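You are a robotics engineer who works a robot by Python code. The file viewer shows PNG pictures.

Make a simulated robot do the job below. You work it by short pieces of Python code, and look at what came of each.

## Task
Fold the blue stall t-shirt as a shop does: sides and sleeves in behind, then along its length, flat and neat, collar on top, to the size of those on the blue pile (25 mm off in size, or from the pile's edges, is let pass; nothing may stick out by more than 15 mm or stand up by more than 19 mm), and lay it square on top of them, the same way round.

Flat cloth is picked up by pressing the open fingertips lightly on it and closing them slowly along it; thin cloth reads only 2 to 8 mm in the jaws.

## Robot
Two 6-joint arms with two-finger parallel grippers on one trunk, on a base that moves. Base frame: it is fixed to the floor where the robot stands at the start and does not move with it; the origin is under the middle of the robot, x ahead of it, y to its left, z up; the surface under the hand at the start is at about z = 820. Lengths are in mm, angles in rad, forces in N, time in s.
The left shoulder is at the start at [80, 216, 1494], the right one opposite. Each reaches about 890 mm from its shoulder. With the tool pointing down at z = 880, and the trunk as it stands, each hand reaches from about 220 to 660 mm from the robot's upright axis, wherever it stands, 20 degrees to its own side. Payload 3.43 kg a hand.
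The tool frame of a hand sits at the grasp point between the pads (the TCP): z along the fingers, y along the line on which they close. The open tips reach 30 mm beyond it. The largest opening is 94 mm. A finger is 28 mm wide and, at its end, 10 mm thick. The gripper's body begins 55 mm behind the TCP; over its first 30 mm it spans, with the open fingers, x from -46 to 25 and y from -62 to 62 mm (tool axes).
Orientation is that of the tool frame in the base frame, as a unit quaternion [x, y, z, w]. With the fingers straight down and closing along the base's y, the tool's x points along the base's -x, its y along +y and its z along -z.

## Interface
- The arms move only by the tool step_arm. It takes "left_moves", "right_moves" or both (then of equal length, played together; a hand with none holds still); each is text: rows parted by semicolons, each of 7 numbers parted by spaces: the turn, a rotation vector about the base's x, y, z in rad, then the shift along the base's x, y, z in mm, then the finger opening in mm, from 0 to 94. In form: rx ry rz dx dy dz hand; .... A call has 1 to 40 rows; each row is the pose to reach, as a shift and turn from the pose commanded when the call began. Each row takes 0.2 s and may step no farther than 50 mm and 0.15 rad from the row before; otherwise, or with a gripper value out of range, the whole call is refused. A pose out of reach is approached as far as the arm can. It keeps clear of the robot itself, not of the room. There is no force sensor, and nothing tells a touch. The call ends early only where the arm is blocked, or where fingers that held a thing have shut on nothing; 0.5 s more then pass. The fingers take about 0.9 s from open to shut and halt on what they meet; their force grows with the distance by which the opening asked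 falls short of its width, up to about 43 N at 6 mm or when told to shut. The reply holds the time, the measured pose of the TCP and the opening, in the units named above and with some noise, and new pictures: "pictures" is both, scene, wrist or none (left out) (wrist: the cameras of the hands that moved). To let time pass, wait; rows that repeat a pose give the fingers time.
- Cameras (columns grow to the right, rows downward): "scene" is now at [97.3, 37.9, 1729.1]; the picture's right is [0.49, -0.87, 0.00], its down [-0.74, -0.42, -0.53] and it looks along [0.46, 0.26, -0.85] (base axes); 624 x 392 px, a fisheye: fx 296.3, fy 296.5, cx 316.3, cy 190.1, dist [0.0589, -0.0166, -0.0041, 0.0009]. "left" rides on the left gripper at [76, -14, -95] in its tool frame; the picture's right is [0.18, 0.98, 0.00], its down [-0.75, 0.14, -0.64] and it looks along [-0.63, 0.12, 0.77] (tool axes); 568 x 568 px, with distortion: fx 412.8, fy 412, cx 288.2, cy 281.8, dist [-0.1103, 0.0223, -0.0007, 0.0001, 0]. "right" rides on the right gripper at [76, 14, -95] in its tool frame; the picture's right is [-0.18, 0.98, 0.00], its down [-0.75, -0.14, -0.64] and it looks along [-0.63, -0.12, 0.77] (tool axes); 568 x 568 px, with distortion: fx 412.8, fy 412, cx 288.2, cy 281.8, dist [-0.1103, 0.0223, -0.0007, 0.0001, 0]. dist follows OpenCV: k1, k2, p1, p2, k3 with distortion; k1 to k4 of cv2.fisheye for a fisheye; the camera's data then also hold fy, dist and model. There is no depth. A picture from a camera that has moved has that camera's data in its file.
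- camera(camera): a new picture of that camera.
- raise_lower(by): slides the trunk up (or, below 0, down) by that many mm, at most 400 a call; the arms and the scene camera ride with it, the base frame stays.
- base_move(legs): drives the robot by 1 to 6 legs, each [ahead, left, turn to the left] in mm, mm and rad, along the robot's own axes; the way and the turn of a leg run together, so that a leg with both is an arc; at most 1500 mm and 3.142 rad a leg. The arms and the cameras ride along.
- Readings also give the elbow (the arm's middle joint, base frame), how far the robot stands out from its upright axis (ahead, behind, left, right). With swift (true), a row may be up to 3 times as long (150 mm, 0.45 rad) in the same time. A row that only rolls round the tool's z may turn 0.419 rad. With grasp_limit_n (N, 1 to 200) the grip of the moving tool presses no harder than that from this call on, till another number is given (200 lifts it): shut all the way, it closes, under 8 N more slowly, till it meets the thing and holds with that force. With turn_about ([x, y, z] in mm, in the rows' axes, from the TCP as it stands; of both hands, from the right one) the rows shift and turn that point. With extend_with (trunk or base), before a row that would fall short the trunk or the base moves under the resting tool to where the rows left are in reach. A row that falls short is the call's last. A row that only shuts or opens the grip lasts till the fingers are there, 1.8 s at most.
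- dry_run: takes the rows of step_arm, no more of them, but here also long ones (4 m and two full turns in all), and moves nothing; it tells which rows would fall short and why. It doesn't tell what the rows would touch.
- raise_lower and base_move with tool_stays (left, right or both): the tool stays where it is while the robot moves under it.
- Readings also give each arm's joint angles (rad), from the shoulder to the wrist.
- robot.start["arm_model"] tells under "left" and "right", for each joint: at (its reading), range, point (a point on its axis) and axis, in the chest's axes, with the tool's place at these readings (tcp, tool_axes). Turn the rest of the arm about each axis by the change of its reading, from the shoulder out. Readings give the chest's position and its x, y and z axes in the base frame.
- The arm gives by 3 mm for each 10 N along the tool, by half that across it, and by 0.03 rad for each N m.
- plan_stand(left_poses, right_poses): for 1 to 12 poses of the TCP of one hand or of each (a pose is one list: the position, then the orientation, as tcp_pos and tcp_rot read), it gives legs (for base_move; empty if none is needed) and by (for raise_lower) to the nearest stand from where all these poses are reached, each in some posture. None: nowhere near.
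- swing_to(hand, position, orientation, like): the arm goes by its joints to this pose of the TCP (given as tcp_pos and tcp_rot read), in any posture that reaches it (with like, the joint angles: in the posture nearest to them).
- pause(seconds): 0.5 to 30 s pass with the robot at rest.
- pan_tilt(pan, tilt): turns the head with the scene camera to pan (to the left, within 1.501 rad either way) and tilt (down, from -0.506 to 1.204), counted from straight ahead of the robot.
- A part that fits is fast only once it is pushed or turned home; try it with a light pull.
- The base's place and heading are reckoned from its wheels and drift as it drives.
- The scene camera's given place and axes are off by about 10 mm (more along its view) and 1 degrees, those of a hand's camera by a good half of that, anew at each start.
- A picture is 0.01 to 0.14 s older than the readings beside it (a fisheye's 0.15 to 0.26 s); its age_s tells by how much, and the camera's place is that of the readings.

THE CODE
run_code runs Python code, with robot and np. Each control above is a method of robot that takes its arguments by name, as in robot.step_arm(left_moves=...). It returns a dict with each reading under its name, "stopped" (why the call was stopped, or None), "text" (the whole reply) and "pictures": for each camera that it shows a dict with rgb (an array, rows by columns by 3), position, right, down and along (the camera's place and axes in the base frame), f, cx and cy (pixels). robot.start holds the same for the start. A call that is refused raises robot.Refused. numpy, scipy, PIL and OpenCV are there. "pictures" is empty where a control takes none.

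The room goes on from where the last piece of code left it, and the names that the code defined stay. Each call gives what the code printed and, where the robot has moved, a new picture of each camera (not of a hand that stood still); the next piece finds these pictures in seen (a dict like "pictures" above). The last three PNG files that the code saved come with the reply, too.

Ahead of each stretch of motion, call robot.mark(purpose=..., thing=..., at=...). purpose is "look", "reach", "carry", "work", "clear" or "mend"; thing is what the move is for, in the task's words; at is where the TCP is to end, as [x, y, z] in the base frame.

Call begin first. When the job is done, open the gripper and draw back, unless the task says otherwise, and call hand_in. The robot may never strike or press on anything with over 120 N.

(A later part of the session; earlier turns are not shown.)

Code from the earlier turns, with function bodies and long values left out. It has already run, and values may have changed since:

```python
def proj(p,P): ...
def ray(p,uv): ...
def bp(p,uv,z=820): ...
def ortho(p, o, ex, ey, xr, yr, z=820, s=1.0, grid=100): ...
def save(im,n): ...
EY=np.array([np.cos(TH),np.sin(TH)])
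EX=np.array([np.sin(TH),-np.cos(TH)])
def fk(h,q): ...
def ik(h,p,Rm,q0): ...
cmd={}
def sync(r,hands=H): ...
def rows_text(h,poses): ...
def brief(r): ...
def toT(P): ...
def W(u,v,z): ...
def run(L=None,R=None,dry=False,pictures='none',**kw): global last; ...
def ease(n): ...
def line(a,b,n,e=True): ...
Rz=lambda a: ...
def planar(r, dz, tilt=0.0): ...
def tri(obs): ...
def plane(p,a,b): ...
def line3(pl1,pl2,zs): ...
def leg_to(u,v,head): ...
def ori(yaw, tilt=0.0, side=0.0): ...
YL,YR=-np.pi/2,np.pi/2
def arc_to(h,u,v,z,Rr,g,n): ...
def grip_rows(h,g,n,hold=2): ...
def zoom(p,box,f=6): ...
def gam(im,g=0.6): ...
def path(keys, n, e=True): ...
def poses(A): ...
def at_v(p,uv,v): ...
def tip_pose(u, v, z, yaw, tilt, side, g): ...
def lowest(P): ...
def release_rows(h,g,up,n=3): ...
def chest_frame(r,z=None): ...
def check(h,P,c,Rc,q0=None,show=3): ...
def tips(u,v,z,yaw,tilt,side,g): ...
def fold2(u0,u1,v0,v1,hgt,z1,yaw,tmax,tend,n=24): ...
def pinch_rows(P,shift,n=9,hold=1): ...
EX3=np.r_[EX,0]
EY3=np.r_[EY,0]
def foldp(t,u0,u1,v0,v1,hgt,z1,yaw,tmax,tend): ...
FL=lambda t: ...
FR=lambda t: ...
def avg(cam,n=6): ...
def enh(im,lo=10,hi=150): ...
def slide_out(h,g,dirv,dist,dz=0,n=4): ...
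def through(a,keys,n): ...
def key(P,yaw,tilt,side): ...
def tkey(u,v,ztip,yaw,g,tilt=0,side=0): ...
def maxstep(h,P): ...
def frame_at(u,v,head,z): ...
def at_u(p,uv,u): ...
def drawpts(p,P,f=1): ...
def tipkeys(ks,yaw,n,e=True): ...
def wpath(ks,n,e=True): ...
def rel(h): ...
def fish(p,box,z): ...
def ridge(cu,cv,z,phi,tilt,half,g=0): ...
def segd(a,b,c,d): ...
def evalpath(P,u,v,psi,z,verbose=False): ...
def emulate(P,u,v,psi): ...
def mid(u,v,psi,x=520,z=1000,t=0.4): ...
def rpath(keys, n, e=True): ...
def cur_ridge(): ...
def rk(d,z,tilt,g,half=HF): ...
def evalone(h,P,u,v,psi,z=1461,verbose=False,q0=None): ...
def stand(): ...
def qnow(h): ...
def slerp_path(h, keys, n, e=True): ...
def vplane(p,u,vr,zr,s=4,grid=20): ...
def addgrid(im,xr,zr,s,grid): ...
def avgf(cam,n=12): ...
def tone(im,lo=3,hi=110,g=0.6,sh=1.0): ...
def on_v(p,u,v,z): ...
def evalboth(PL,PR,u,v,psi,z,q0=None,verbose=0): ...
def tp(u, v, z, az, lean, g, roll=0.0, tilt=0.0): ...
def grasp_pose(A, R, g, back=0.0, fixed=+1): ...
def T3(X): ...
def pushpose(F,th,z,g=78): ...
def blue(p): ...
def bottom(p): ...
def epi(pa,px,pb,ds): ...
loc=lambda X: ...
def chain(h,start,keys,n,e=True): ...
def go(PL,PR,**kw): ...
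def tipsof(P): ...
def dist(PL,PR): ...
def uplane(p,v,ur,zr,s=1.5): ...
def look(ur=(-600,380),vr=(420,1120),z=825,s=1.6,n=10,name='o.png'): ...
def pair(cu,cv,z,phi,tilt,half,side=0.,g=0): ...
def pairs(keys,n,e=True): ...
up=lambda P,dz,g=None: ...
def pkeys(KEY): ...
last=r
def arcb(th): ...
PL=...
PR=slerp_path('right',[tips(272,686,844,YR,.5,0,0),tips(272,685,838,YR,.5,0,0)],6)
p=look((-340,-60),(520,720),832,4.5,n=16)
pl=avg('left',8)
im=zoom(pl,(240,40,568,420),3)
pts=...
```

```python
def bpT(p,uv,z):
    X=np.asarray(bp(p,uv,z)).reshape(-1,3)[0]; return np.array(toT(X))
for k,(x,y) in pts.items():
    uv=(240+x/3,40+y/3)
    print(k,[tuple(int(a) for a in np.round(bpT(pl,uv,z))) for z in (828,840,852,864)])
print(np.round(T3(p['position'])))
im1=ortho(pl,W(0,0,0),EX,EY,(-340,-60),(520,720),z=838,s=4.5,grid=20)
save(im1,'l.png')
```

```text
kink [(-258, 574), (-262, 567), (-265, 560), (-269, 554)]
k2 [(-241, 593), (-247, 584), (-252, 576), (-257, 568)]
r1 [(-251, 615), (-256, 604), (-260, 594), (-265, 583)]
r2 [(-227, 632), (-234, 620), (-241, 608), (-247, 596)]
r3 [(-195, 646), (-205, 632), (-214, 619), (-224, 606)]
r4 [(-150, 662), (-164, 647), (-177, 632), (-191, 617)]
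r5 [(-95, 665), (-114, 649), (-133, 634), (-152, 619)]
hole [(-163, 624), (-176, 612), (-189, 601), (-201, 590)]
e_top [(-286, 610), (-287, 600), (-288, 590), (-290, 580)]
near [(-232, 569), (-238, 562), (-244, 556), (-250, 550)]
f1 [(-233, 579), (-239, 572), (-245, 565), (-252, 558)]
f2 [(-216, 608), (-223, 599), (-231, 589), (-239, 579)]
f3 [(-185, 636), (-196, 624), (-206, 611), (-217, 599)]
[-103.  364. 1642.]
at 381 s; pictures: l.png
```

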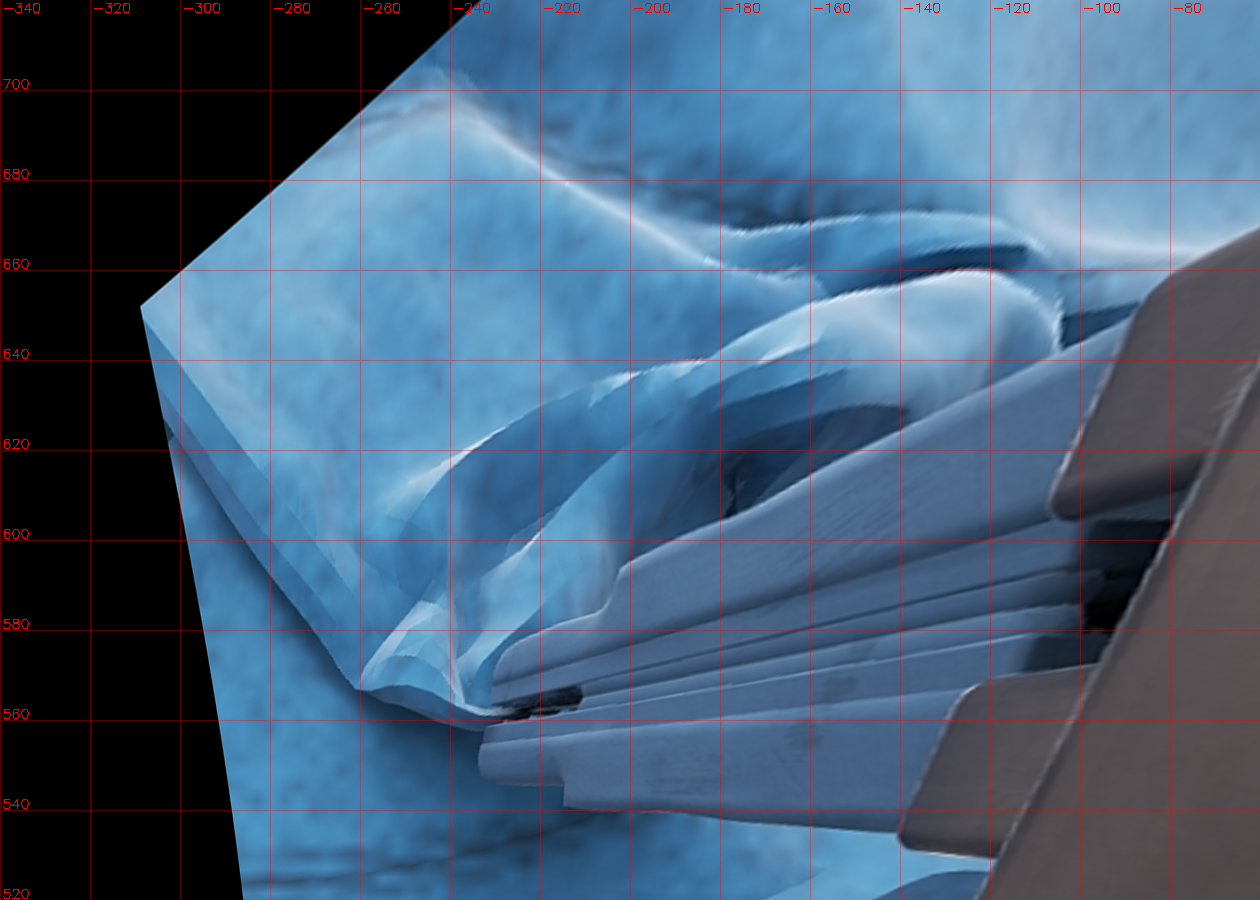

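```python
PL=slerp_path('left',[tips(-242,538,848,YL,.4,0,0)],5)
robot.mark(purpose='work',thing='blue stall t-shirt: draw the sleeve flat',at=[float(x) for x in PL[-1][0]])
r=go(PL,None)
p=look((-440,0),(440,780),828,3,n=14)
```

```text
every row is in reach
t 382.5 stopped None chest z 1401.7 base [189.7, 215.3, 0.14]
  left uvz [-241.6  526.7  875.3] grip 2.3 err [ 0.5 -0.3 -0.3] rot err 0.005 q [-0.65 -0.74  2.29 -0.31 -1.3  -0.64] elb z 1109.0
  right uvz [272.3 670.8 863.6] grip 2.2 err [ 0.2 -0.2 -0.7] rot err 0.005 q [ 0.3  -0.05  1.76  0.26 -1.28 -2.14] elb z 1038.0
at 383 s; pictures: scene, left, o.png
```

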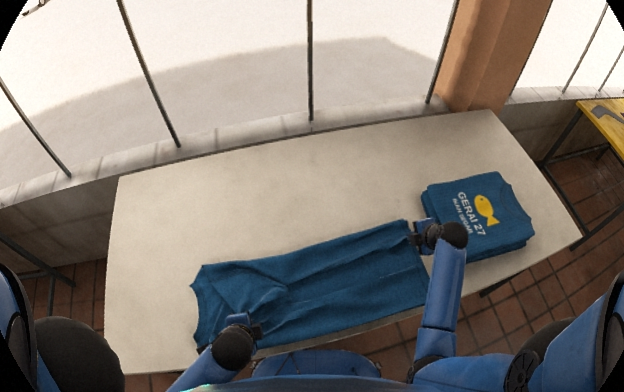

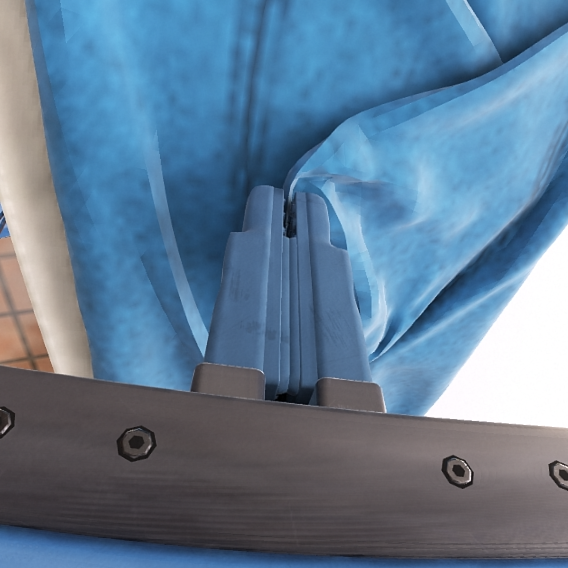

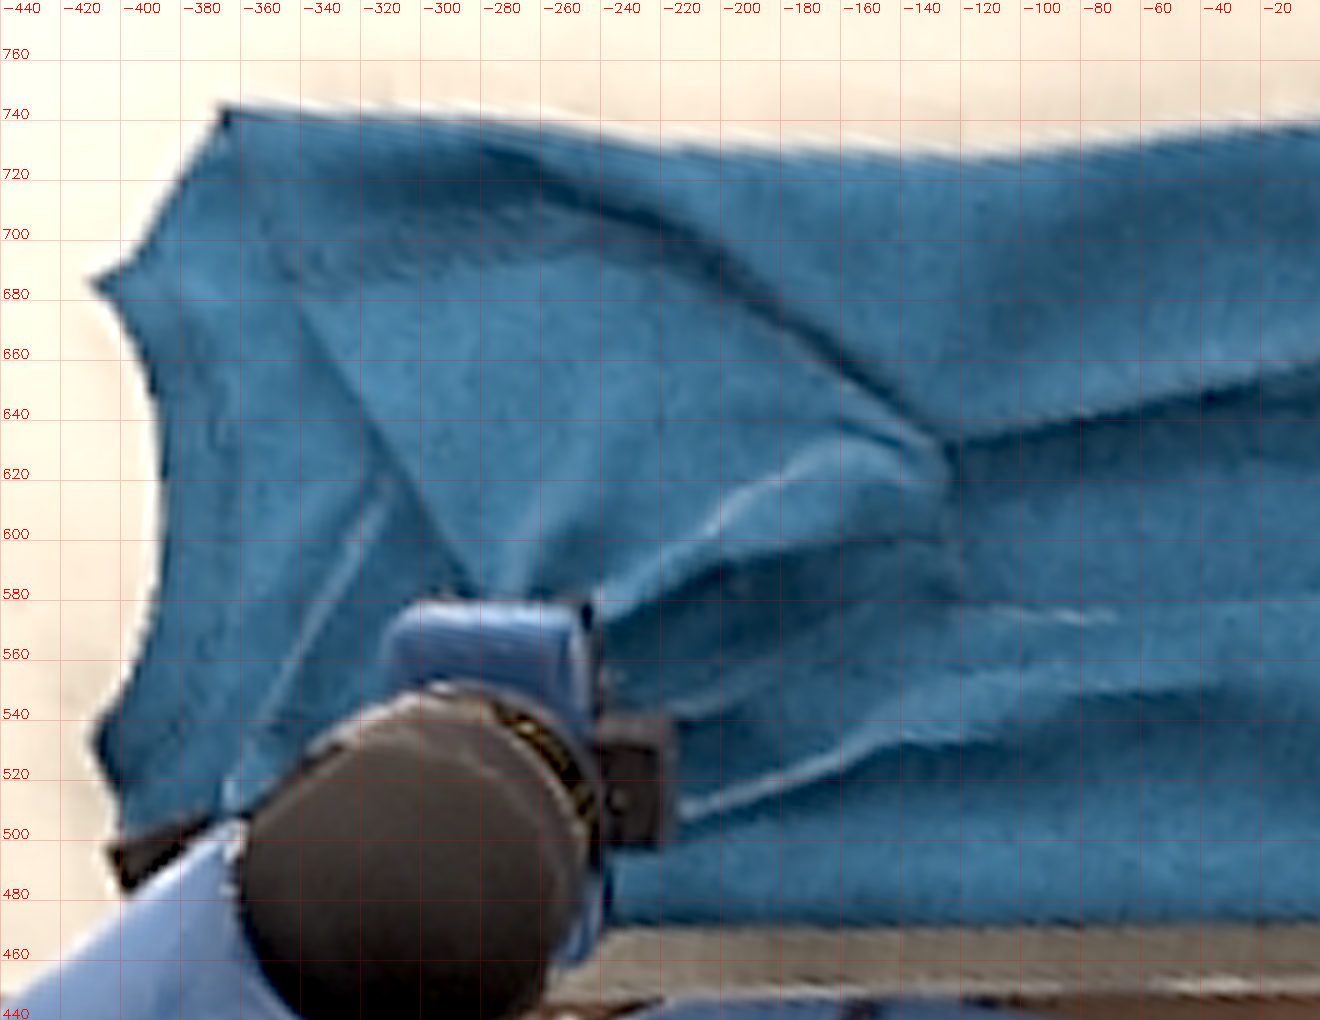

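```python
keysL=[arcb(np.radians(a))[0] for a in (158,140,120,100,82)]
keysR=[arcb(np.radians(a))[1] for a in (158,140,120,100,82)]
PL=slerp_path('left',keysL,16); PR=slerp_path('right',keysR,16)
print(maxstep('left',PL),maxstep('right',PR))
robot.mark(purpose='mend',thing='blue stall t-shirt: lift the far flap to restore the fold line',at=[float(x) for x in PL[-1][0]])
r=go(PL,PR)
p=look((-440,320),(440,900),826,1.9,n=14)
```

```text
(np.float64(25.5), 0.017) (np.float64(8.9), 0.017)
every row is in reach
t 386.5 stopped None chest z 1401.7 base [189.7, 215.3, 0.14]
  left uvz [-218.8  757.2 1030.5] grip 2.2 err [ 0.1 -0.9 -0.4] rot err 0.003 q [-0.1   0.02  2.26 -0.14 -1.89 -1.3 ] elb z 1040.0
  right uvz [271.5 745.7 918.8] grip 2.3 err [ 0.1  0.3 -0.2] rot err 0.003 q [ 0.16  0.26  1.6   0.1  -1.62 -1.96] elb z 1061.0
at 388 s; pictures: scene, right, left, o.png
```

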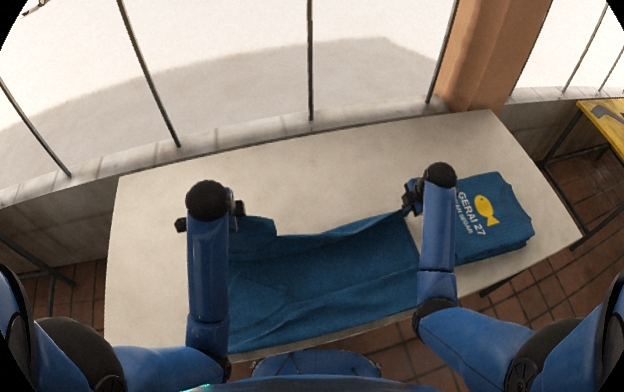

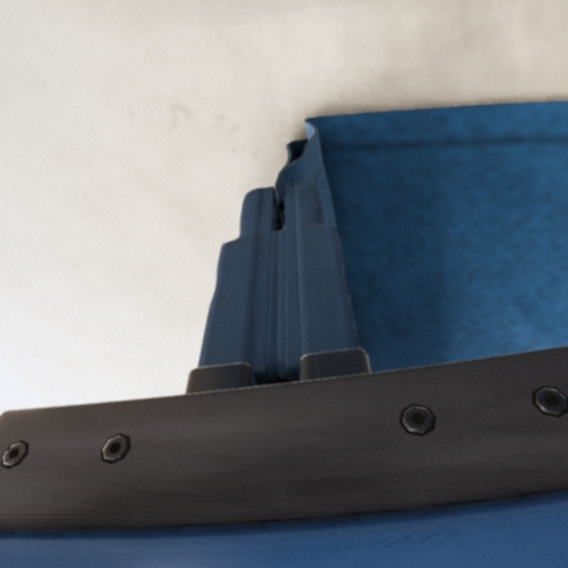

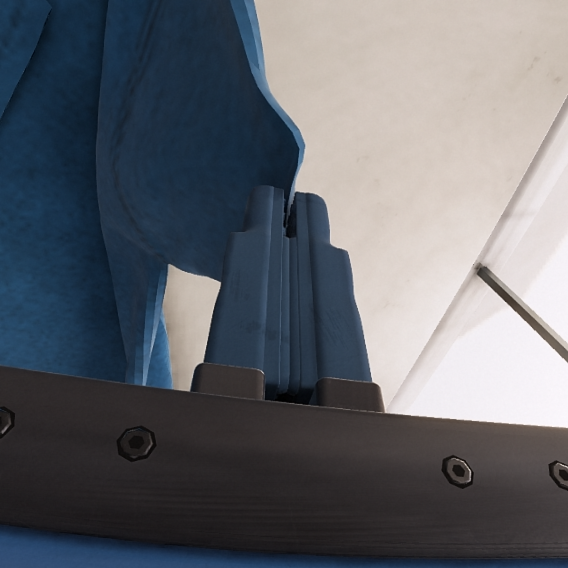

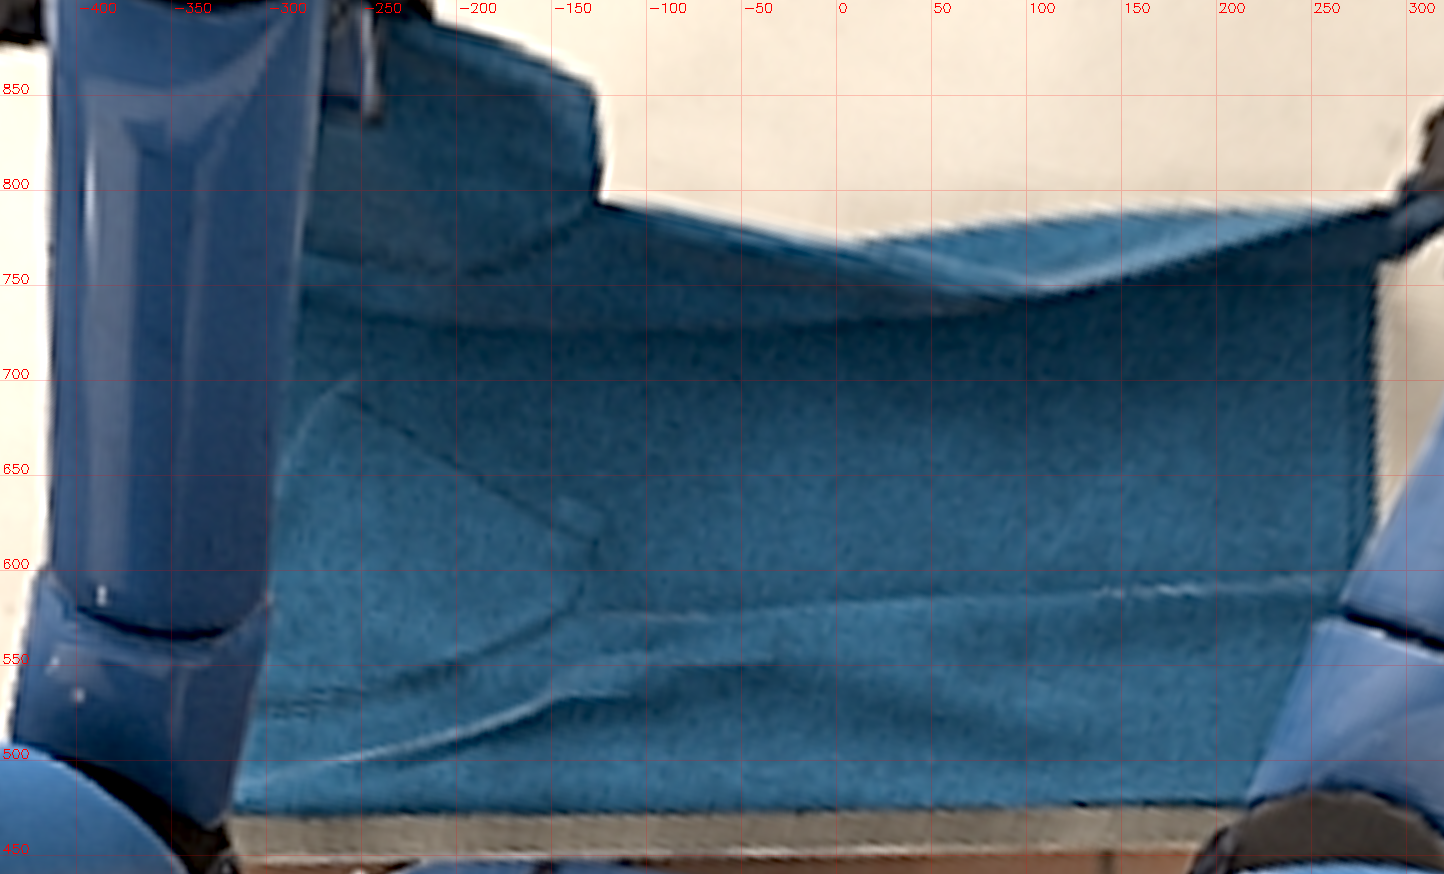

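```python
keysL=[arcb(np.radians(a))[0] for a in (100,120,140,158)]+[tips(-221,567,865,YL,.36,0,0),tips(-222,560,845,YL,.38,0,0)]
keysR=[arcb(np.radians(a))[1] for a in (100,120,140,158)]+[tips(272,686,843,YR,.5,0,0),tips(272,685,836,YR,.5,0,0)]
PL=slerp_path('left',keysL,20); PR=slerp_path('right',keysR,20)
print(maxstep('left',PL),maxstep('right',PR))
robot.mark(purpose='work',thing='blue stall t-shirt: lay far side and sleeve on the back',at=[float(x) for x in PL[-1][0]])
r=go(PL,PR)
p=look((-440,320),(440,800),826,1.9,n=14)
```

```text
(np.float64(19.7), 0.012) (np.float64(7.2), 0.022)
every row is in reach
t 392.1 stopped None chest z 1401.7 base [189.7, 215.3, 0.14]
  left uvz [-221.5  549.   872. ] grip 2.2 err [ 0.3 -0.4 -0.9] rot err 0.006 q [-0.6  -0.64  2.24 -0.28 -1.35 -0.71] elb z 1089.0
  right uvz [272.  670.6 861.7] grip 2.3 err [ 0.  -0.  -0.6] rot err 0.003 q [ 0.3  -0.05  1.75  0.26 -1.27 -2.13] elb z 1038.0
at 393 s; pictures: scene, right, left, o.png
```

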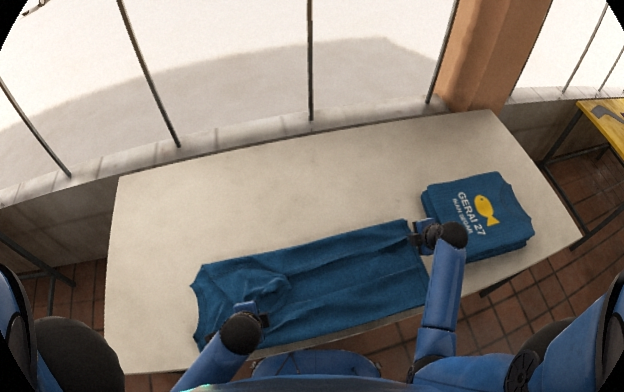

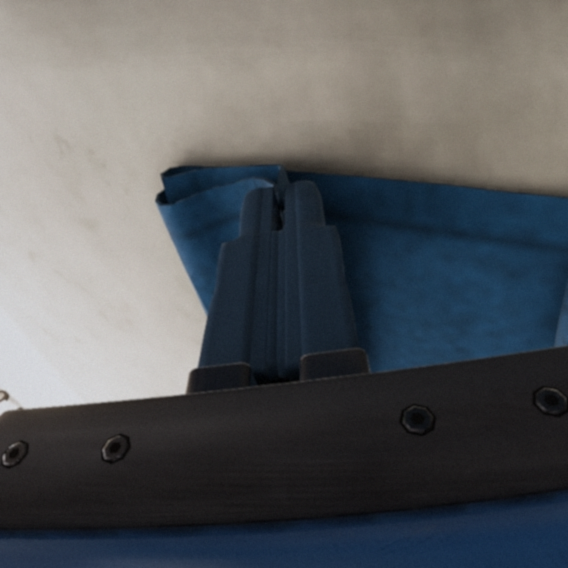

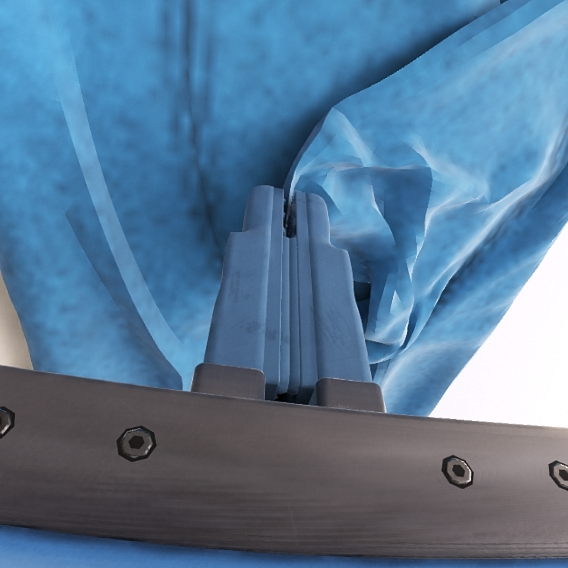

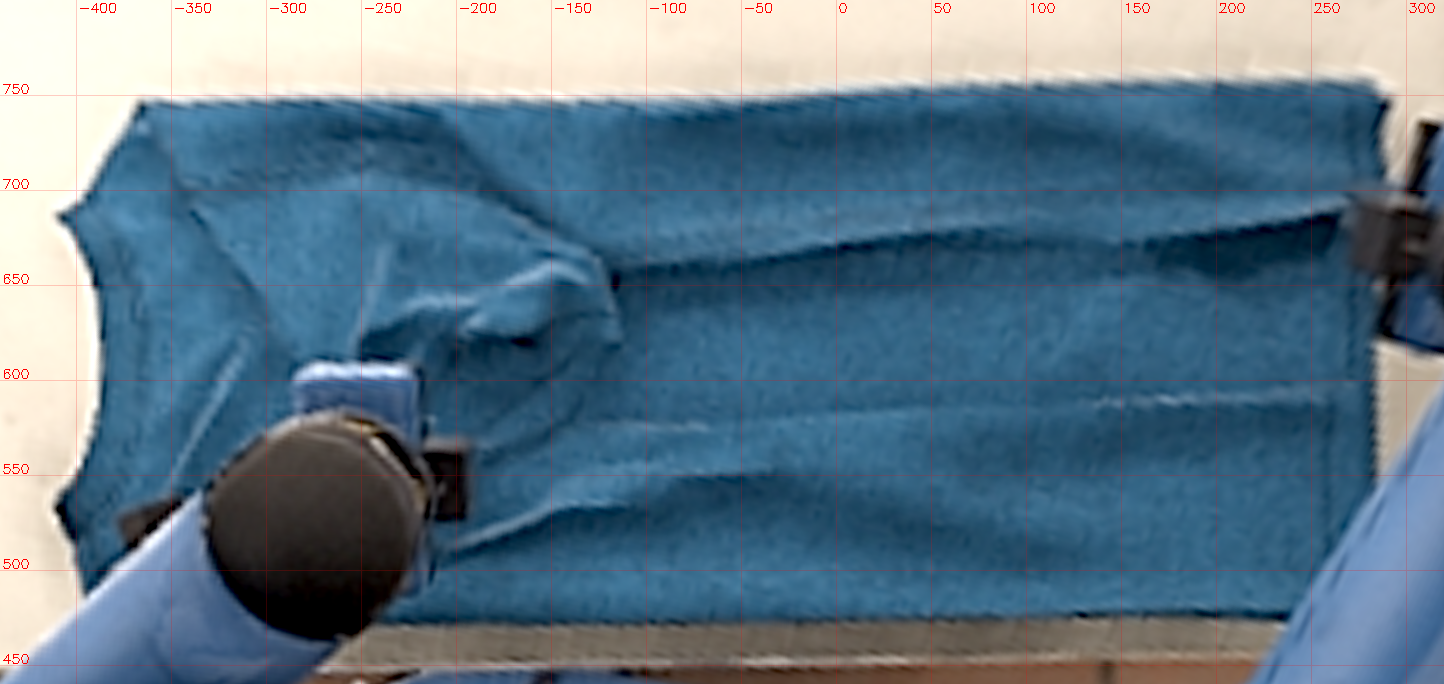

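```python
PL=[up(cmd['left'],0,20)]; PR=[up(cmd['right'],0,20)]
L0=PL[0]; R0=PR[0]
PL+=chain('left',L0,[tips(-222,546,858,YL,.42,0,20),tips(-205,540,895,YL,.35,0,20),tips(-165,560,935,YL,.25,0,20)],10)
PR+=chain('right',R0,[tips(272,672,848,YR,.55,0,20),tips(275,660,885,YR,.45,0,26),tips(285,650,930,YR,.3,0,34)],10)
print(maxstep('left',PL),maxstep('right',PR))
robot.mark(purpose='clear',thing='blue stall t-shirt: let go of the far flap',at=[float(x) for x in PL[-1][0]])
r=go(PL,PR)
p=look((-440,320),(440,800),826,1.9,n=14)
```

```text
(np.float64(16.1), 0.033) (np.float64(14.9), 0.046)
every row is in reach
t 396.3 stopped None chest z 1401.7 base [189.7, 215.3, 0.14]
  left uvz [-163.6  553.   962.9] grip 20.2 err [ 0.9 -1.1 -1.2] rot err 0.005 q [-0.69 -0.39  2.43 -0.21 -1.88 -0.72] elb z 1053.0
  right uvz [285.5 641.5 958.1] grip 34.4 err [ 0.5 -0.3 -0.6] rot err 0.005 q [ 0.32  0.04  2.01  0.17 -1.78 -2.07] elb z 1041.0
at 396 s; pictures: scene, right, left, o.png
```

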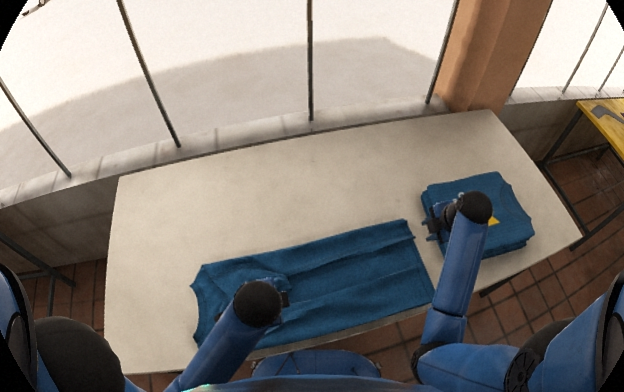

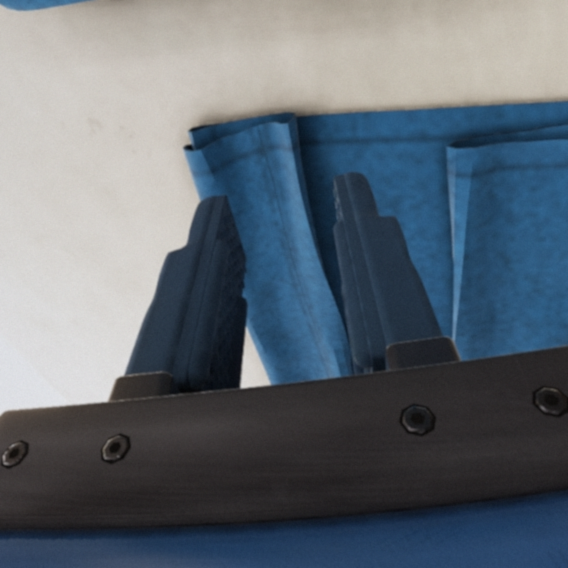

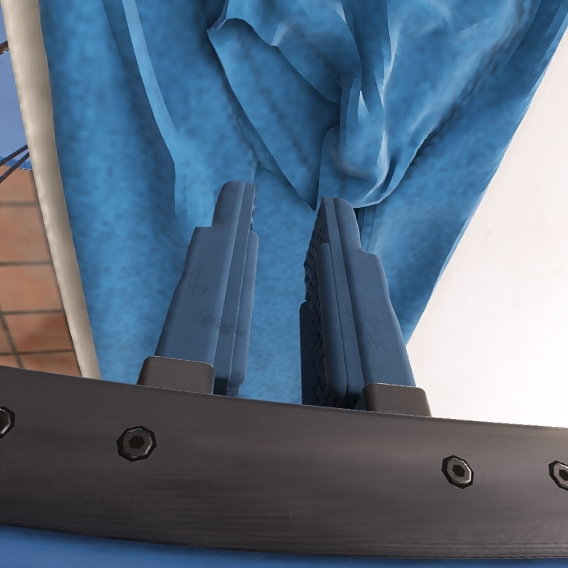

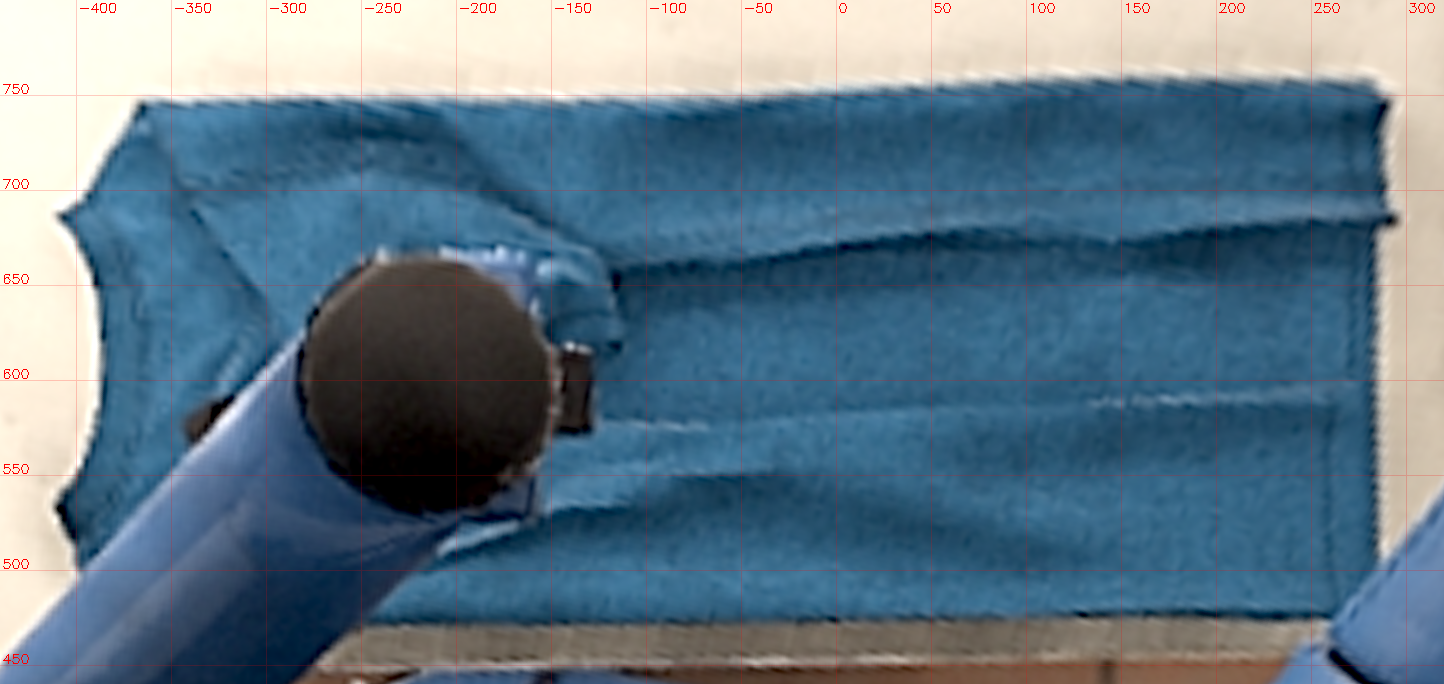

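```python
pl2=avg('left',8)
save(zoom(pl2,(150,0,520,260),3.6) if False else zoom(pl2,(150,0,520,260),3),'l.png')
save(ortho(pl2,W(0,0,0),EX,EY,(-300,-60),(510,720),z=836,s=4.5,grid=20),'l2.png')
pr2=avg('right',8)
save(ortho(pr2,W(0,0,0),EX,EY,(160,340),(500,790),z=824,s=3.5,grid=20),'r2.png')
print(T3(pl2['position']))
```

```text
[-240.   515.5 1051.8]
at 396 s; pictures: l.png, l2.png, r2.png
```

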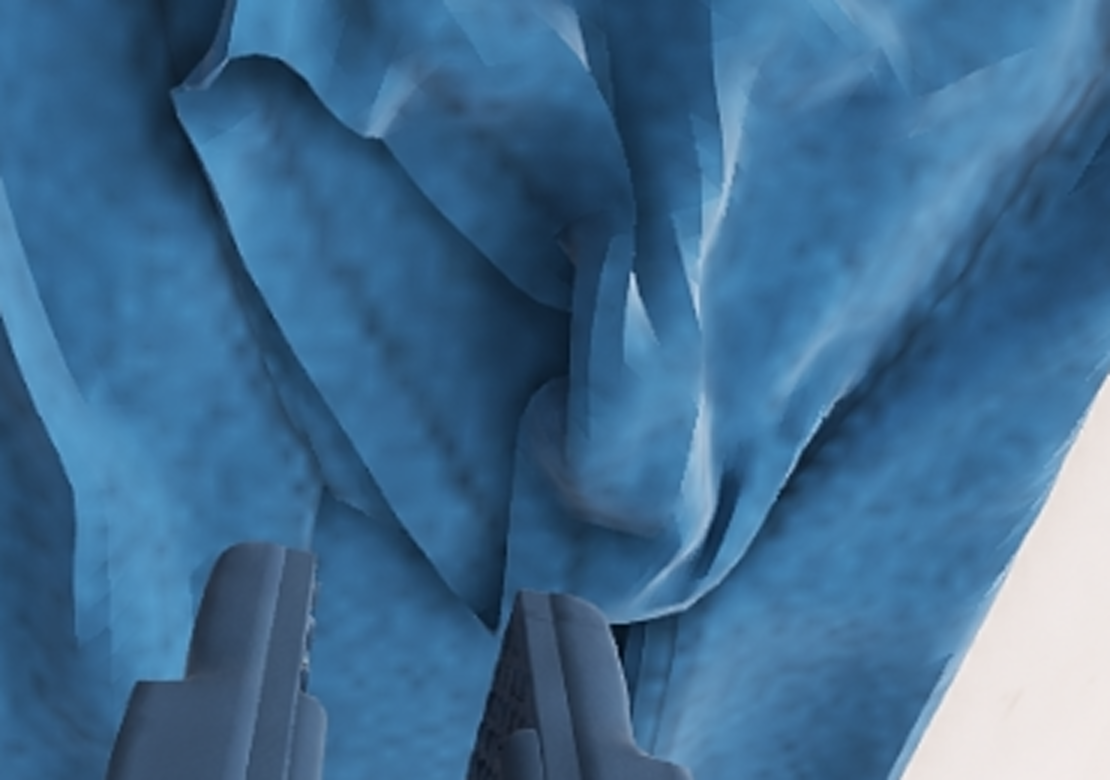

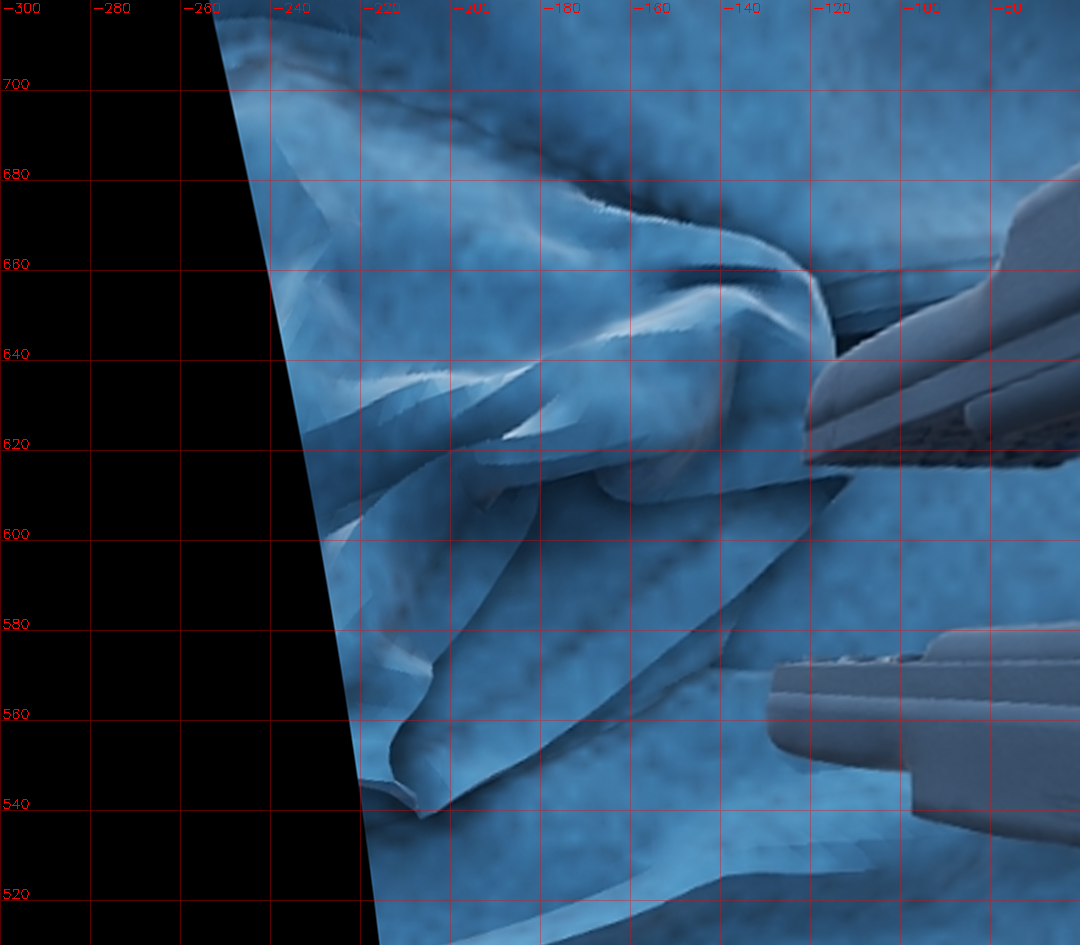

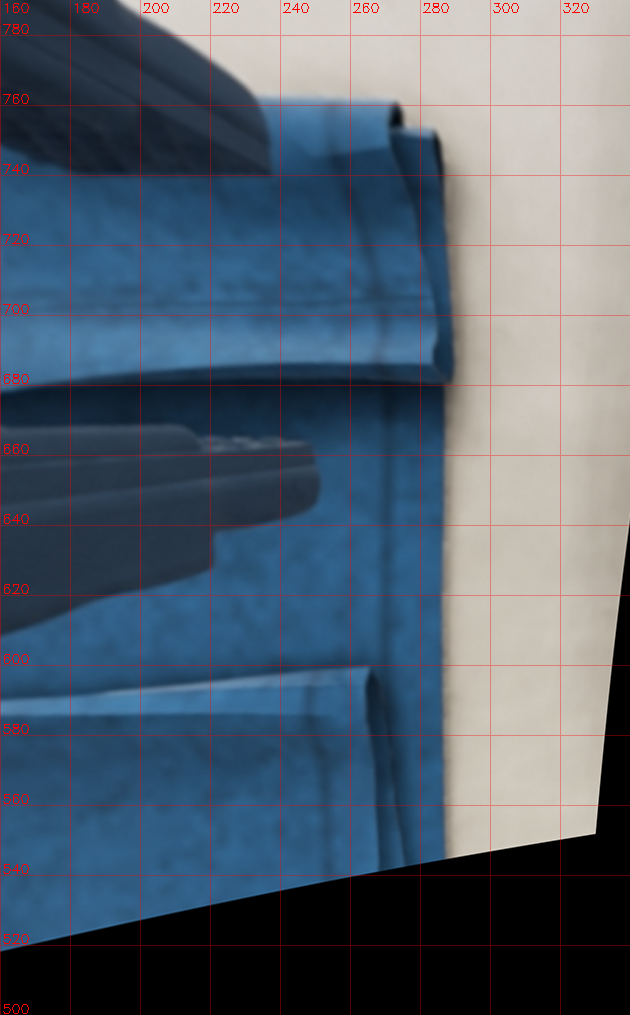

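```python
PL=slerp_path('left',[tips(-205,570,893,YL,.15,0,36)],7)
robot.mark(purpose='mend',thing='blue stall t-shirt: rumpled cuff of the second sleeve',at=[float(x) for x in PL[-1][0]])
r=go(PL,None)
pl3=avg('left',8)
save(zoom(pl3,(130,0,500,330),3),'l.png')
save(ortho(pl3,W(0,0,0),EX,EY,(-300,-60),(510,720),z=836,s=4.5,grid=20),'l2.png')
print(T3(pl3['position']))
```

```text
every row is in reach
t 398.1 stopped None chest z 1401.7 base [189.7, 215.3, 0.14]
  left uvz [-204.1  565.7  921.5] grip 36.4 err [ 0.6 -0.8 -1.2] rot err 0.002 q [-0.42 -0.45  2.34 -0.09 -1.77 -0.94] elb z 1059.0
  right uvz [285.2 641.4 958.2] grip 34.4 err [ 0.3 -0.1 -0.5] rot err 0.007 q [ 0.32  0.04  2.    0.17 -1.78 -2.07] elb z 1041.0
[-281.   537.3 1013.3]
at 398 s; pictures: scene, left, l.png, l2.png
```

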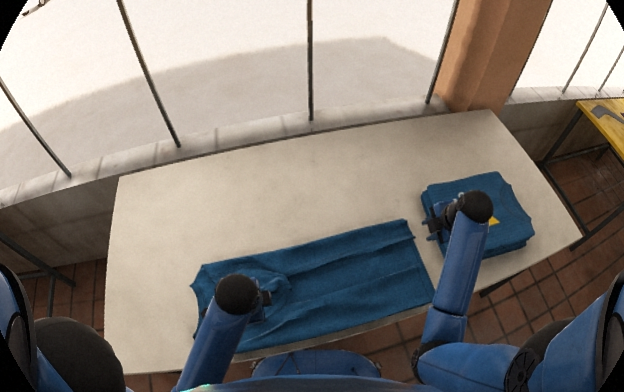

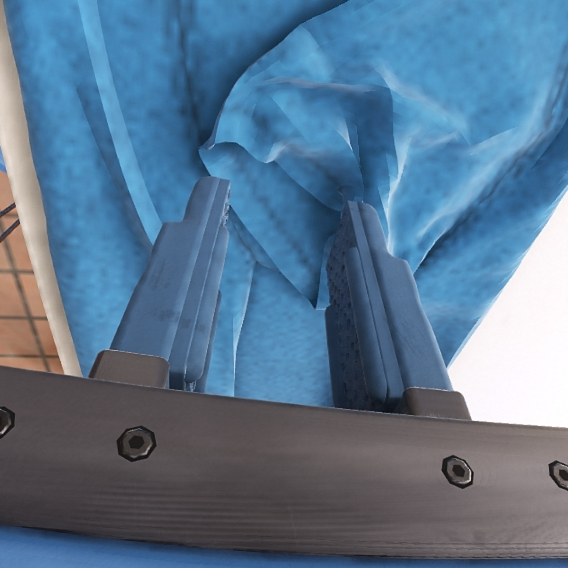

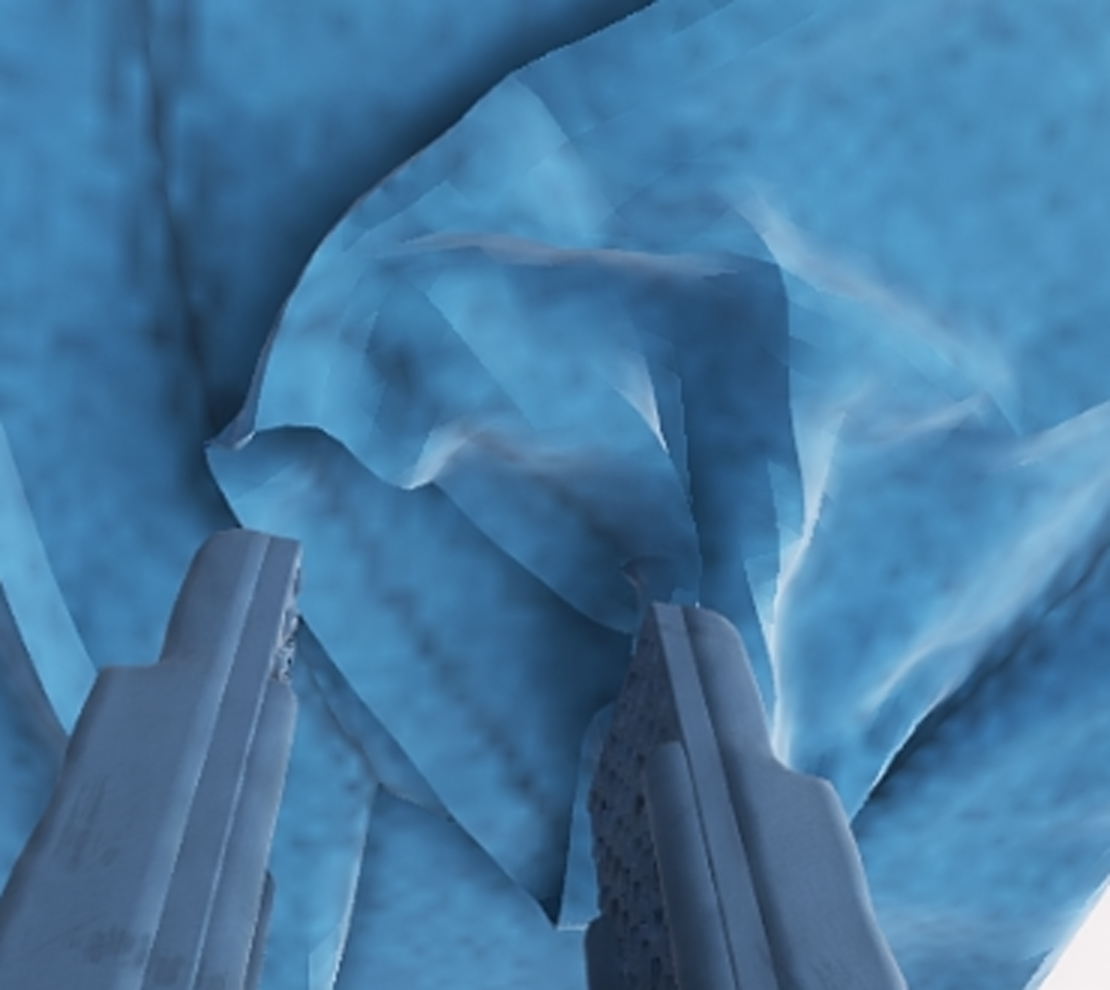

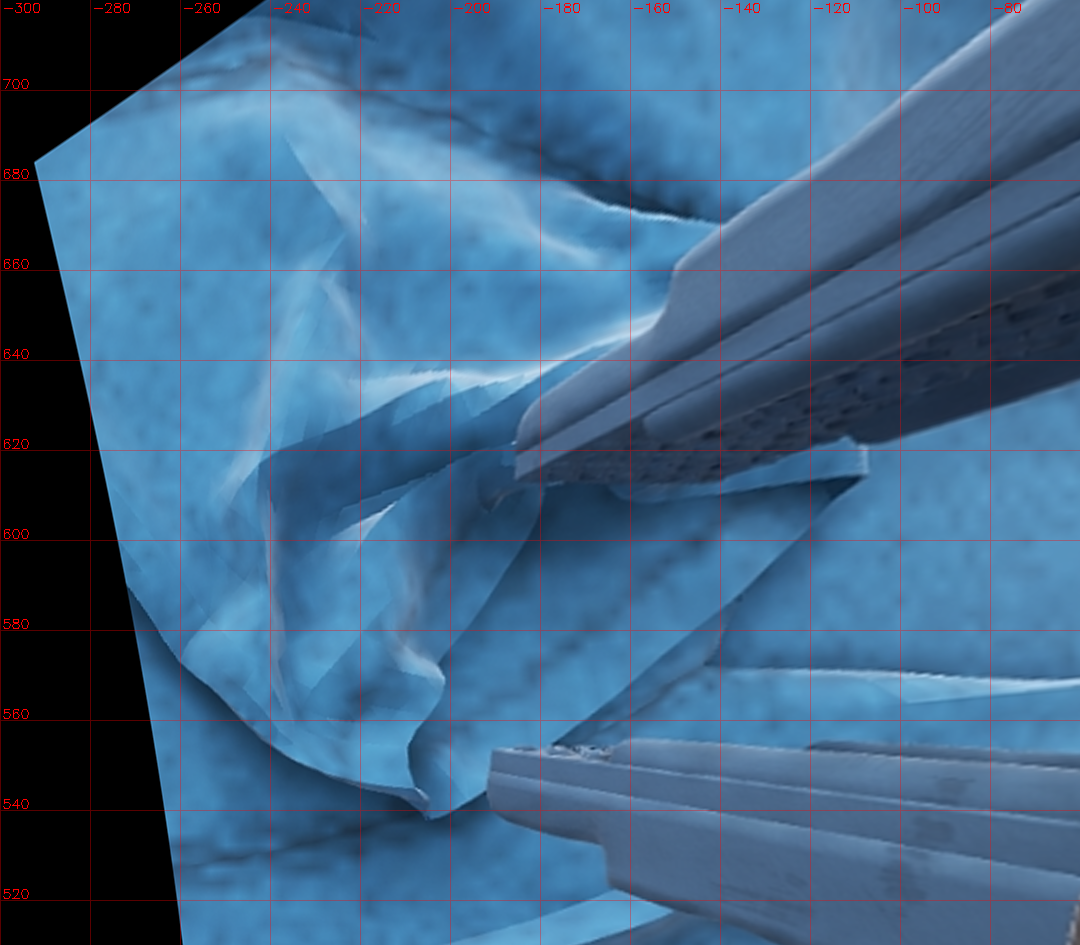

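```python
import cv2
A={'fold':((175,92),(207,445)),'arch':((250,55),(300,425)),'seam':((375,137),(412,488)),'spot':((560,235),(625,570)),'under':((497,630),(556,925)),'pit1':((322,487),(378,787))}
for k,(a,b) in A.items():
    o=tri([(pl2,(150+a[0]/3,a[1]/3)),(pl3,(130+b[0]/3,b[1]/3))])
    print(k, T3(o[0]) if isinstance(o,tuple) else T3(o), o[1] if isinstance(o,tuple) else '')
def gray_ortho(p,ur,vr,z,s):
    us=np.arange(ur[0],ur[1],1/s); vs=np.arange(vr[1],vr[0],-1/s)
    U,V=np.meshgrid(us,vs)
    P=W(0,0,z)[None,:]+U.reshape(-1,1)*EX3[None,:]+V.reshape(-1,1)*EY3[None,:]
    uv=np.asarray(proj(p,P)).reshape(U.shape+(-1,))[...,:2].astype(np.float32)
    g=np.asarray(p['rgb'],np.float32).mean(2)
    return cv2.remap(g,uv[...,0],uv[...,1],cv2.INTER_LINEAR,borderValue=0)
def sweep(pa,pb,ur,vr,zs,s=2,win=15):
    best=None
    C=[]
    for z in zs:
        a=gray_ortho(pa,ur,vr,z,s); b=gray_ortho(pb,ur,vr,z,s)
        a=a-cv2.GaussianBlur(a,(0,0),5); b=b-cv2.GaussianBlur(b,(0,0),5)
        f=lambda x:cv2.GaussianBlur(x,(0,0),win/2.5)
        C.append(f(a*b)/np.sqrt(f(a*a)*f(b*b)+1e-3))
    C=np.array(C); return np.array(zs)[C.argmax(0)],C.max(0)
zs=np.arange(818,866,1.0)
H,Cc=sweep(pl2,pl3,(-250,-100),(520,700),zs)
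np.set_printoptions(linewidth=200)
print('   ',np.arange(-245,-100,10))
for i in range(10,360,20): print(int(700-i/2),' '.join(('%4d'%H[i,j] if Cc[i,j]>0.55 else '   .') for j in range(10,300,20)))
```

```text
fold [-207.4  538.5  842.1] [0.0, 0.0]
arch [-214.2  549.6  846.7] [1.3, 1.3]
seam [-206.   568.3  847. ] [0.5, 0.5]
spot [-194.2  604.8  842.6] [0.0, 0.0]
under [-116.5  610.9  844.5] [0.0, 0.0]
pit1 [-140.6  572.8  833.6] [0.2, 0.2]
    [-245 -235 -225 -215 -205 -195 -185 -175 -165 -155 -145 -135 -125 -115 -105]
695    .  840  838  835  836  835  834  845  846  845  846  849  848    .    .
685    .  845  841  838  838  835  835  835  841  845  845  847  847    .    .
675    .  846  844  840  840  839  837  837  838  841  844    .    .    .    .
665    .  848  846  841  841  841  839  839  840  844  823    .    .    .    .
655    .    .  844  841  840  840  841  841  841  832    .    .    .    .    .
645    .    .  844  840  839  838  841  843  842    .  825    .    .    .    .
635    .    .  844  843  844  845  851  848  847    .    .    .    .  861    .
625    .    .  849  848  848  851    .    .    .    .    .    .    .    .    .
615    .    .  851  848  851    .    .    .    .    .    .  836  836  834    .
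605    .    .  841  848  852  841  838  838  840  836  835  837  836  837  830
595    .    .  844  847  841  839  838  838  838  835  836  836  836  833  829
585    .    .    .  848  842  838  838  837  836  837  837  837  834  830  830
575    .    .    .  847  841  839  836  836  837  837  835  832  825    .    .
565    .    .    .  849  846  840  836  838  838  835  833  833    .    .    .
555    .    .    .  849  847    .    .  839    .    .    .    .    .    .    .
545    .    .    .  851  845  843    .    .    .    .    .    .    .    .    .
535    .    .    .    .  843  842    .    .    .    .    .    .    .    .    .
525    .    .    .    .  837  837  838  839    .    .    .    .    .    .    .
at 398 s; pictures: none, as the robot has not moved
```

```python
dcl=np.array([0.55,0.835]); yaw2=YL-0.583
c0=np.array([-215.5,566.]); 
Pa=tips(c0[0],c0[1],856,yaw2,0.03,0,48); Pb=tips(c0[0],c0[1],833,yaw2,0,0,48)
ycl=Pb[1].apply([0,1,0]); print('closing dir',np.round([ycl@EX3,ycl@EY3],2))
PL=slerp_path('left',[Pa],7,e=False)+chain('left',Pa,[Pb],4)
# close with the outer finger staying put
for g in (40,32,24,16,8,0,0,0):
    c=c0-dcl*min((48-g)/2,21.5)
    PL.append(tips(c[0],c[1],833,yaw2,0,0,g))
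print(maxstep('left',PL))
robot.mark(purpose='mend',thing='blue stall t-shirt: seam corner of the rumpled cuff',at=[float(x) for x in PL[-1][0]])
r=go(PL,None)
pl4=avg('left',6)
save(zoom(pl4,(100,0,520,400),2.5),'l.png')
p=look((-380,-40),(480,770),830,3.2,n=12)
```

```text
closing dir [0.55 0.83]
(np.float64(6.9), 0.085)
every row is in reach
t 401.9 stopped None chest z 1401.7 base [189.7, 215.3, 0.14]
Traceback (most recent call last):
  File "code151", line 12, in <module>
    r=go(PL,None)
  File "code105", line 12, in go
    return run(PL,PR,**kw)
  File "code6", line 31, in run
    last=r; brief(r)
            ~~~~~^^^
  File "code6", line 17, in brief
    p=np.array(r[h+'_tcp_pos']); print(' ',h,'uvz',np.r_[toT(p),p[2]].round(1),'grip',r[h+'_grip_width'],'err',(p-cmd[h][0]).round(1),'rot err %.3f'%(Rot.from_quat(r[h+'_tcp_rot'])*cmd[h][1].inv()).magnitude(),'q',np.round(r[h+'_joint angles'],2)[JI],'elb z',r[h+'_elbow'][2])
                 ~^~~~~~~~~~~
numpy._core._exceptions._UFuncNoLoopError: ufunc 'add' did not contain a loop with signature matching types (dtype('float64'), dtype('<U8')) -> None
at 402 s; pictures: scene, left
```

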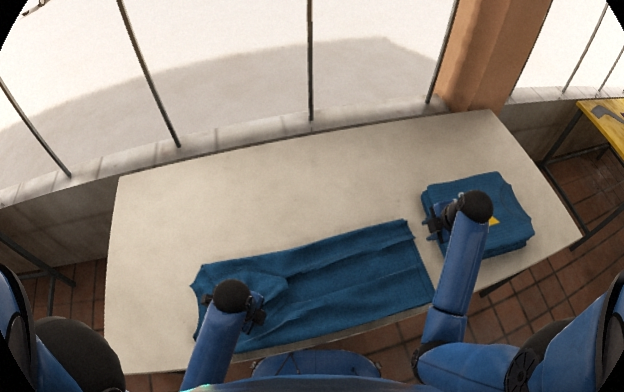

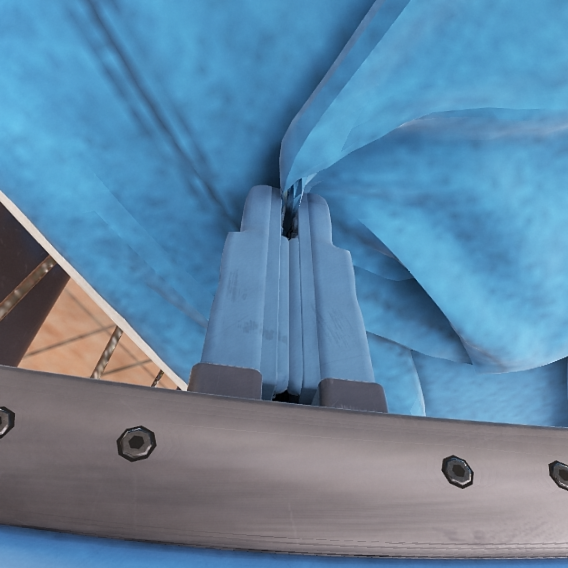

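```python
Hmap=H; H=('left','right')
import types
used={}
def names(co):
    s=set(co.co_names)
    for c in co.co_consts:
        if isinstance(c,types.CodeType): s|=names(c)
    return s
for k,f in list(globals().items()):
    if isinstance(f,types.FunctionType):
        for nme in names(f.__code__):
            if nme in globals() and not callable(globals()[nme]) and not isinstance(globals()[nme],types.ModuleType): used.setdefault(nme,[]).append(k)
for k,v in used.items(): print(k,type(globals()[k]).__name__,v[:5])
brief(last); print(T3(tipsof(cmd['left'])),cmd['left'][2])
pl4=avg('left',6)
save(ortho(pl4,W(0,0,0),EX,EY,(-320,-80),(500,720),z=838,s=4.5,grid=20),'l2.png')
p=look((-380,-40),(480,770),830,3.2,n=12)
```

```text
AM dict ['fk', 'ik']
T tuple ['fk', 'ik', 'chest_frame', 'check', 'evalpath']
JI list ['fk', 'ik', 'brief', 'check', 'qnow']
x int ['ik']
cmd dict ['sync', 'rows_text', 'brief', 'run', 'arc_to']
H tuple ['brief', 'evalpath', 'emulate', 'cur_ridge', 'evalboth']
EY ndarray ['toT', 'W', 'ori', 'at_v', 'fish']
EX ndarray ['toT', 'W', 'ori', 'tip_pose', 'at_u']
robot Robot ['run', 'avg', 'emulate', 'avgf']
last dict ['run', 'leg_to', 'check', 'emulate', 'stand']
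DOWN Rotation ['ori']
TH float ['ori', 'evalpath', 'emulate', 'evalone', 'stand']
YR float ['pair', 'FR', 'ridge', 'pushpose', 'arcb']
YL float ['pair', 'FL', 'ridge', 'arcb']
EY3 ndarray ['vplane', 'f', 'uplane', 'gray_ortho']
EX3 ndarray ['vplane', 'f', 'tp', 'uplane', 'gray_ortho']
tp_ ndarray ['loc']
Rg Rotation ['loc']
C1 ndarray ['rk']
bx ndarray ['rk']
PB float ['rk']
t 401.9 stopped None chest z 1401.7 base [189.7, 215.3, 0.14]
  left uvz [-225.7  548.7  862. ] grip 3.2 err [ 1.3 -1.3 -1. ] rot err 0.005 q [-0.28 -0.47  2.17  0.   -1.7  -1.63] elb z 1062.0
  right uvz [285.2 641.4 958.1] grip 34.4 err [ 0.3 -0.1 -0.6] rot err 0.007 q [ 0.32  0.04  2.    0.17 -1.78 -2.07] elb z 1041.0
[-227.3  548.   833. ] 0
at 402 s; pictures: l2.png, o.png
```

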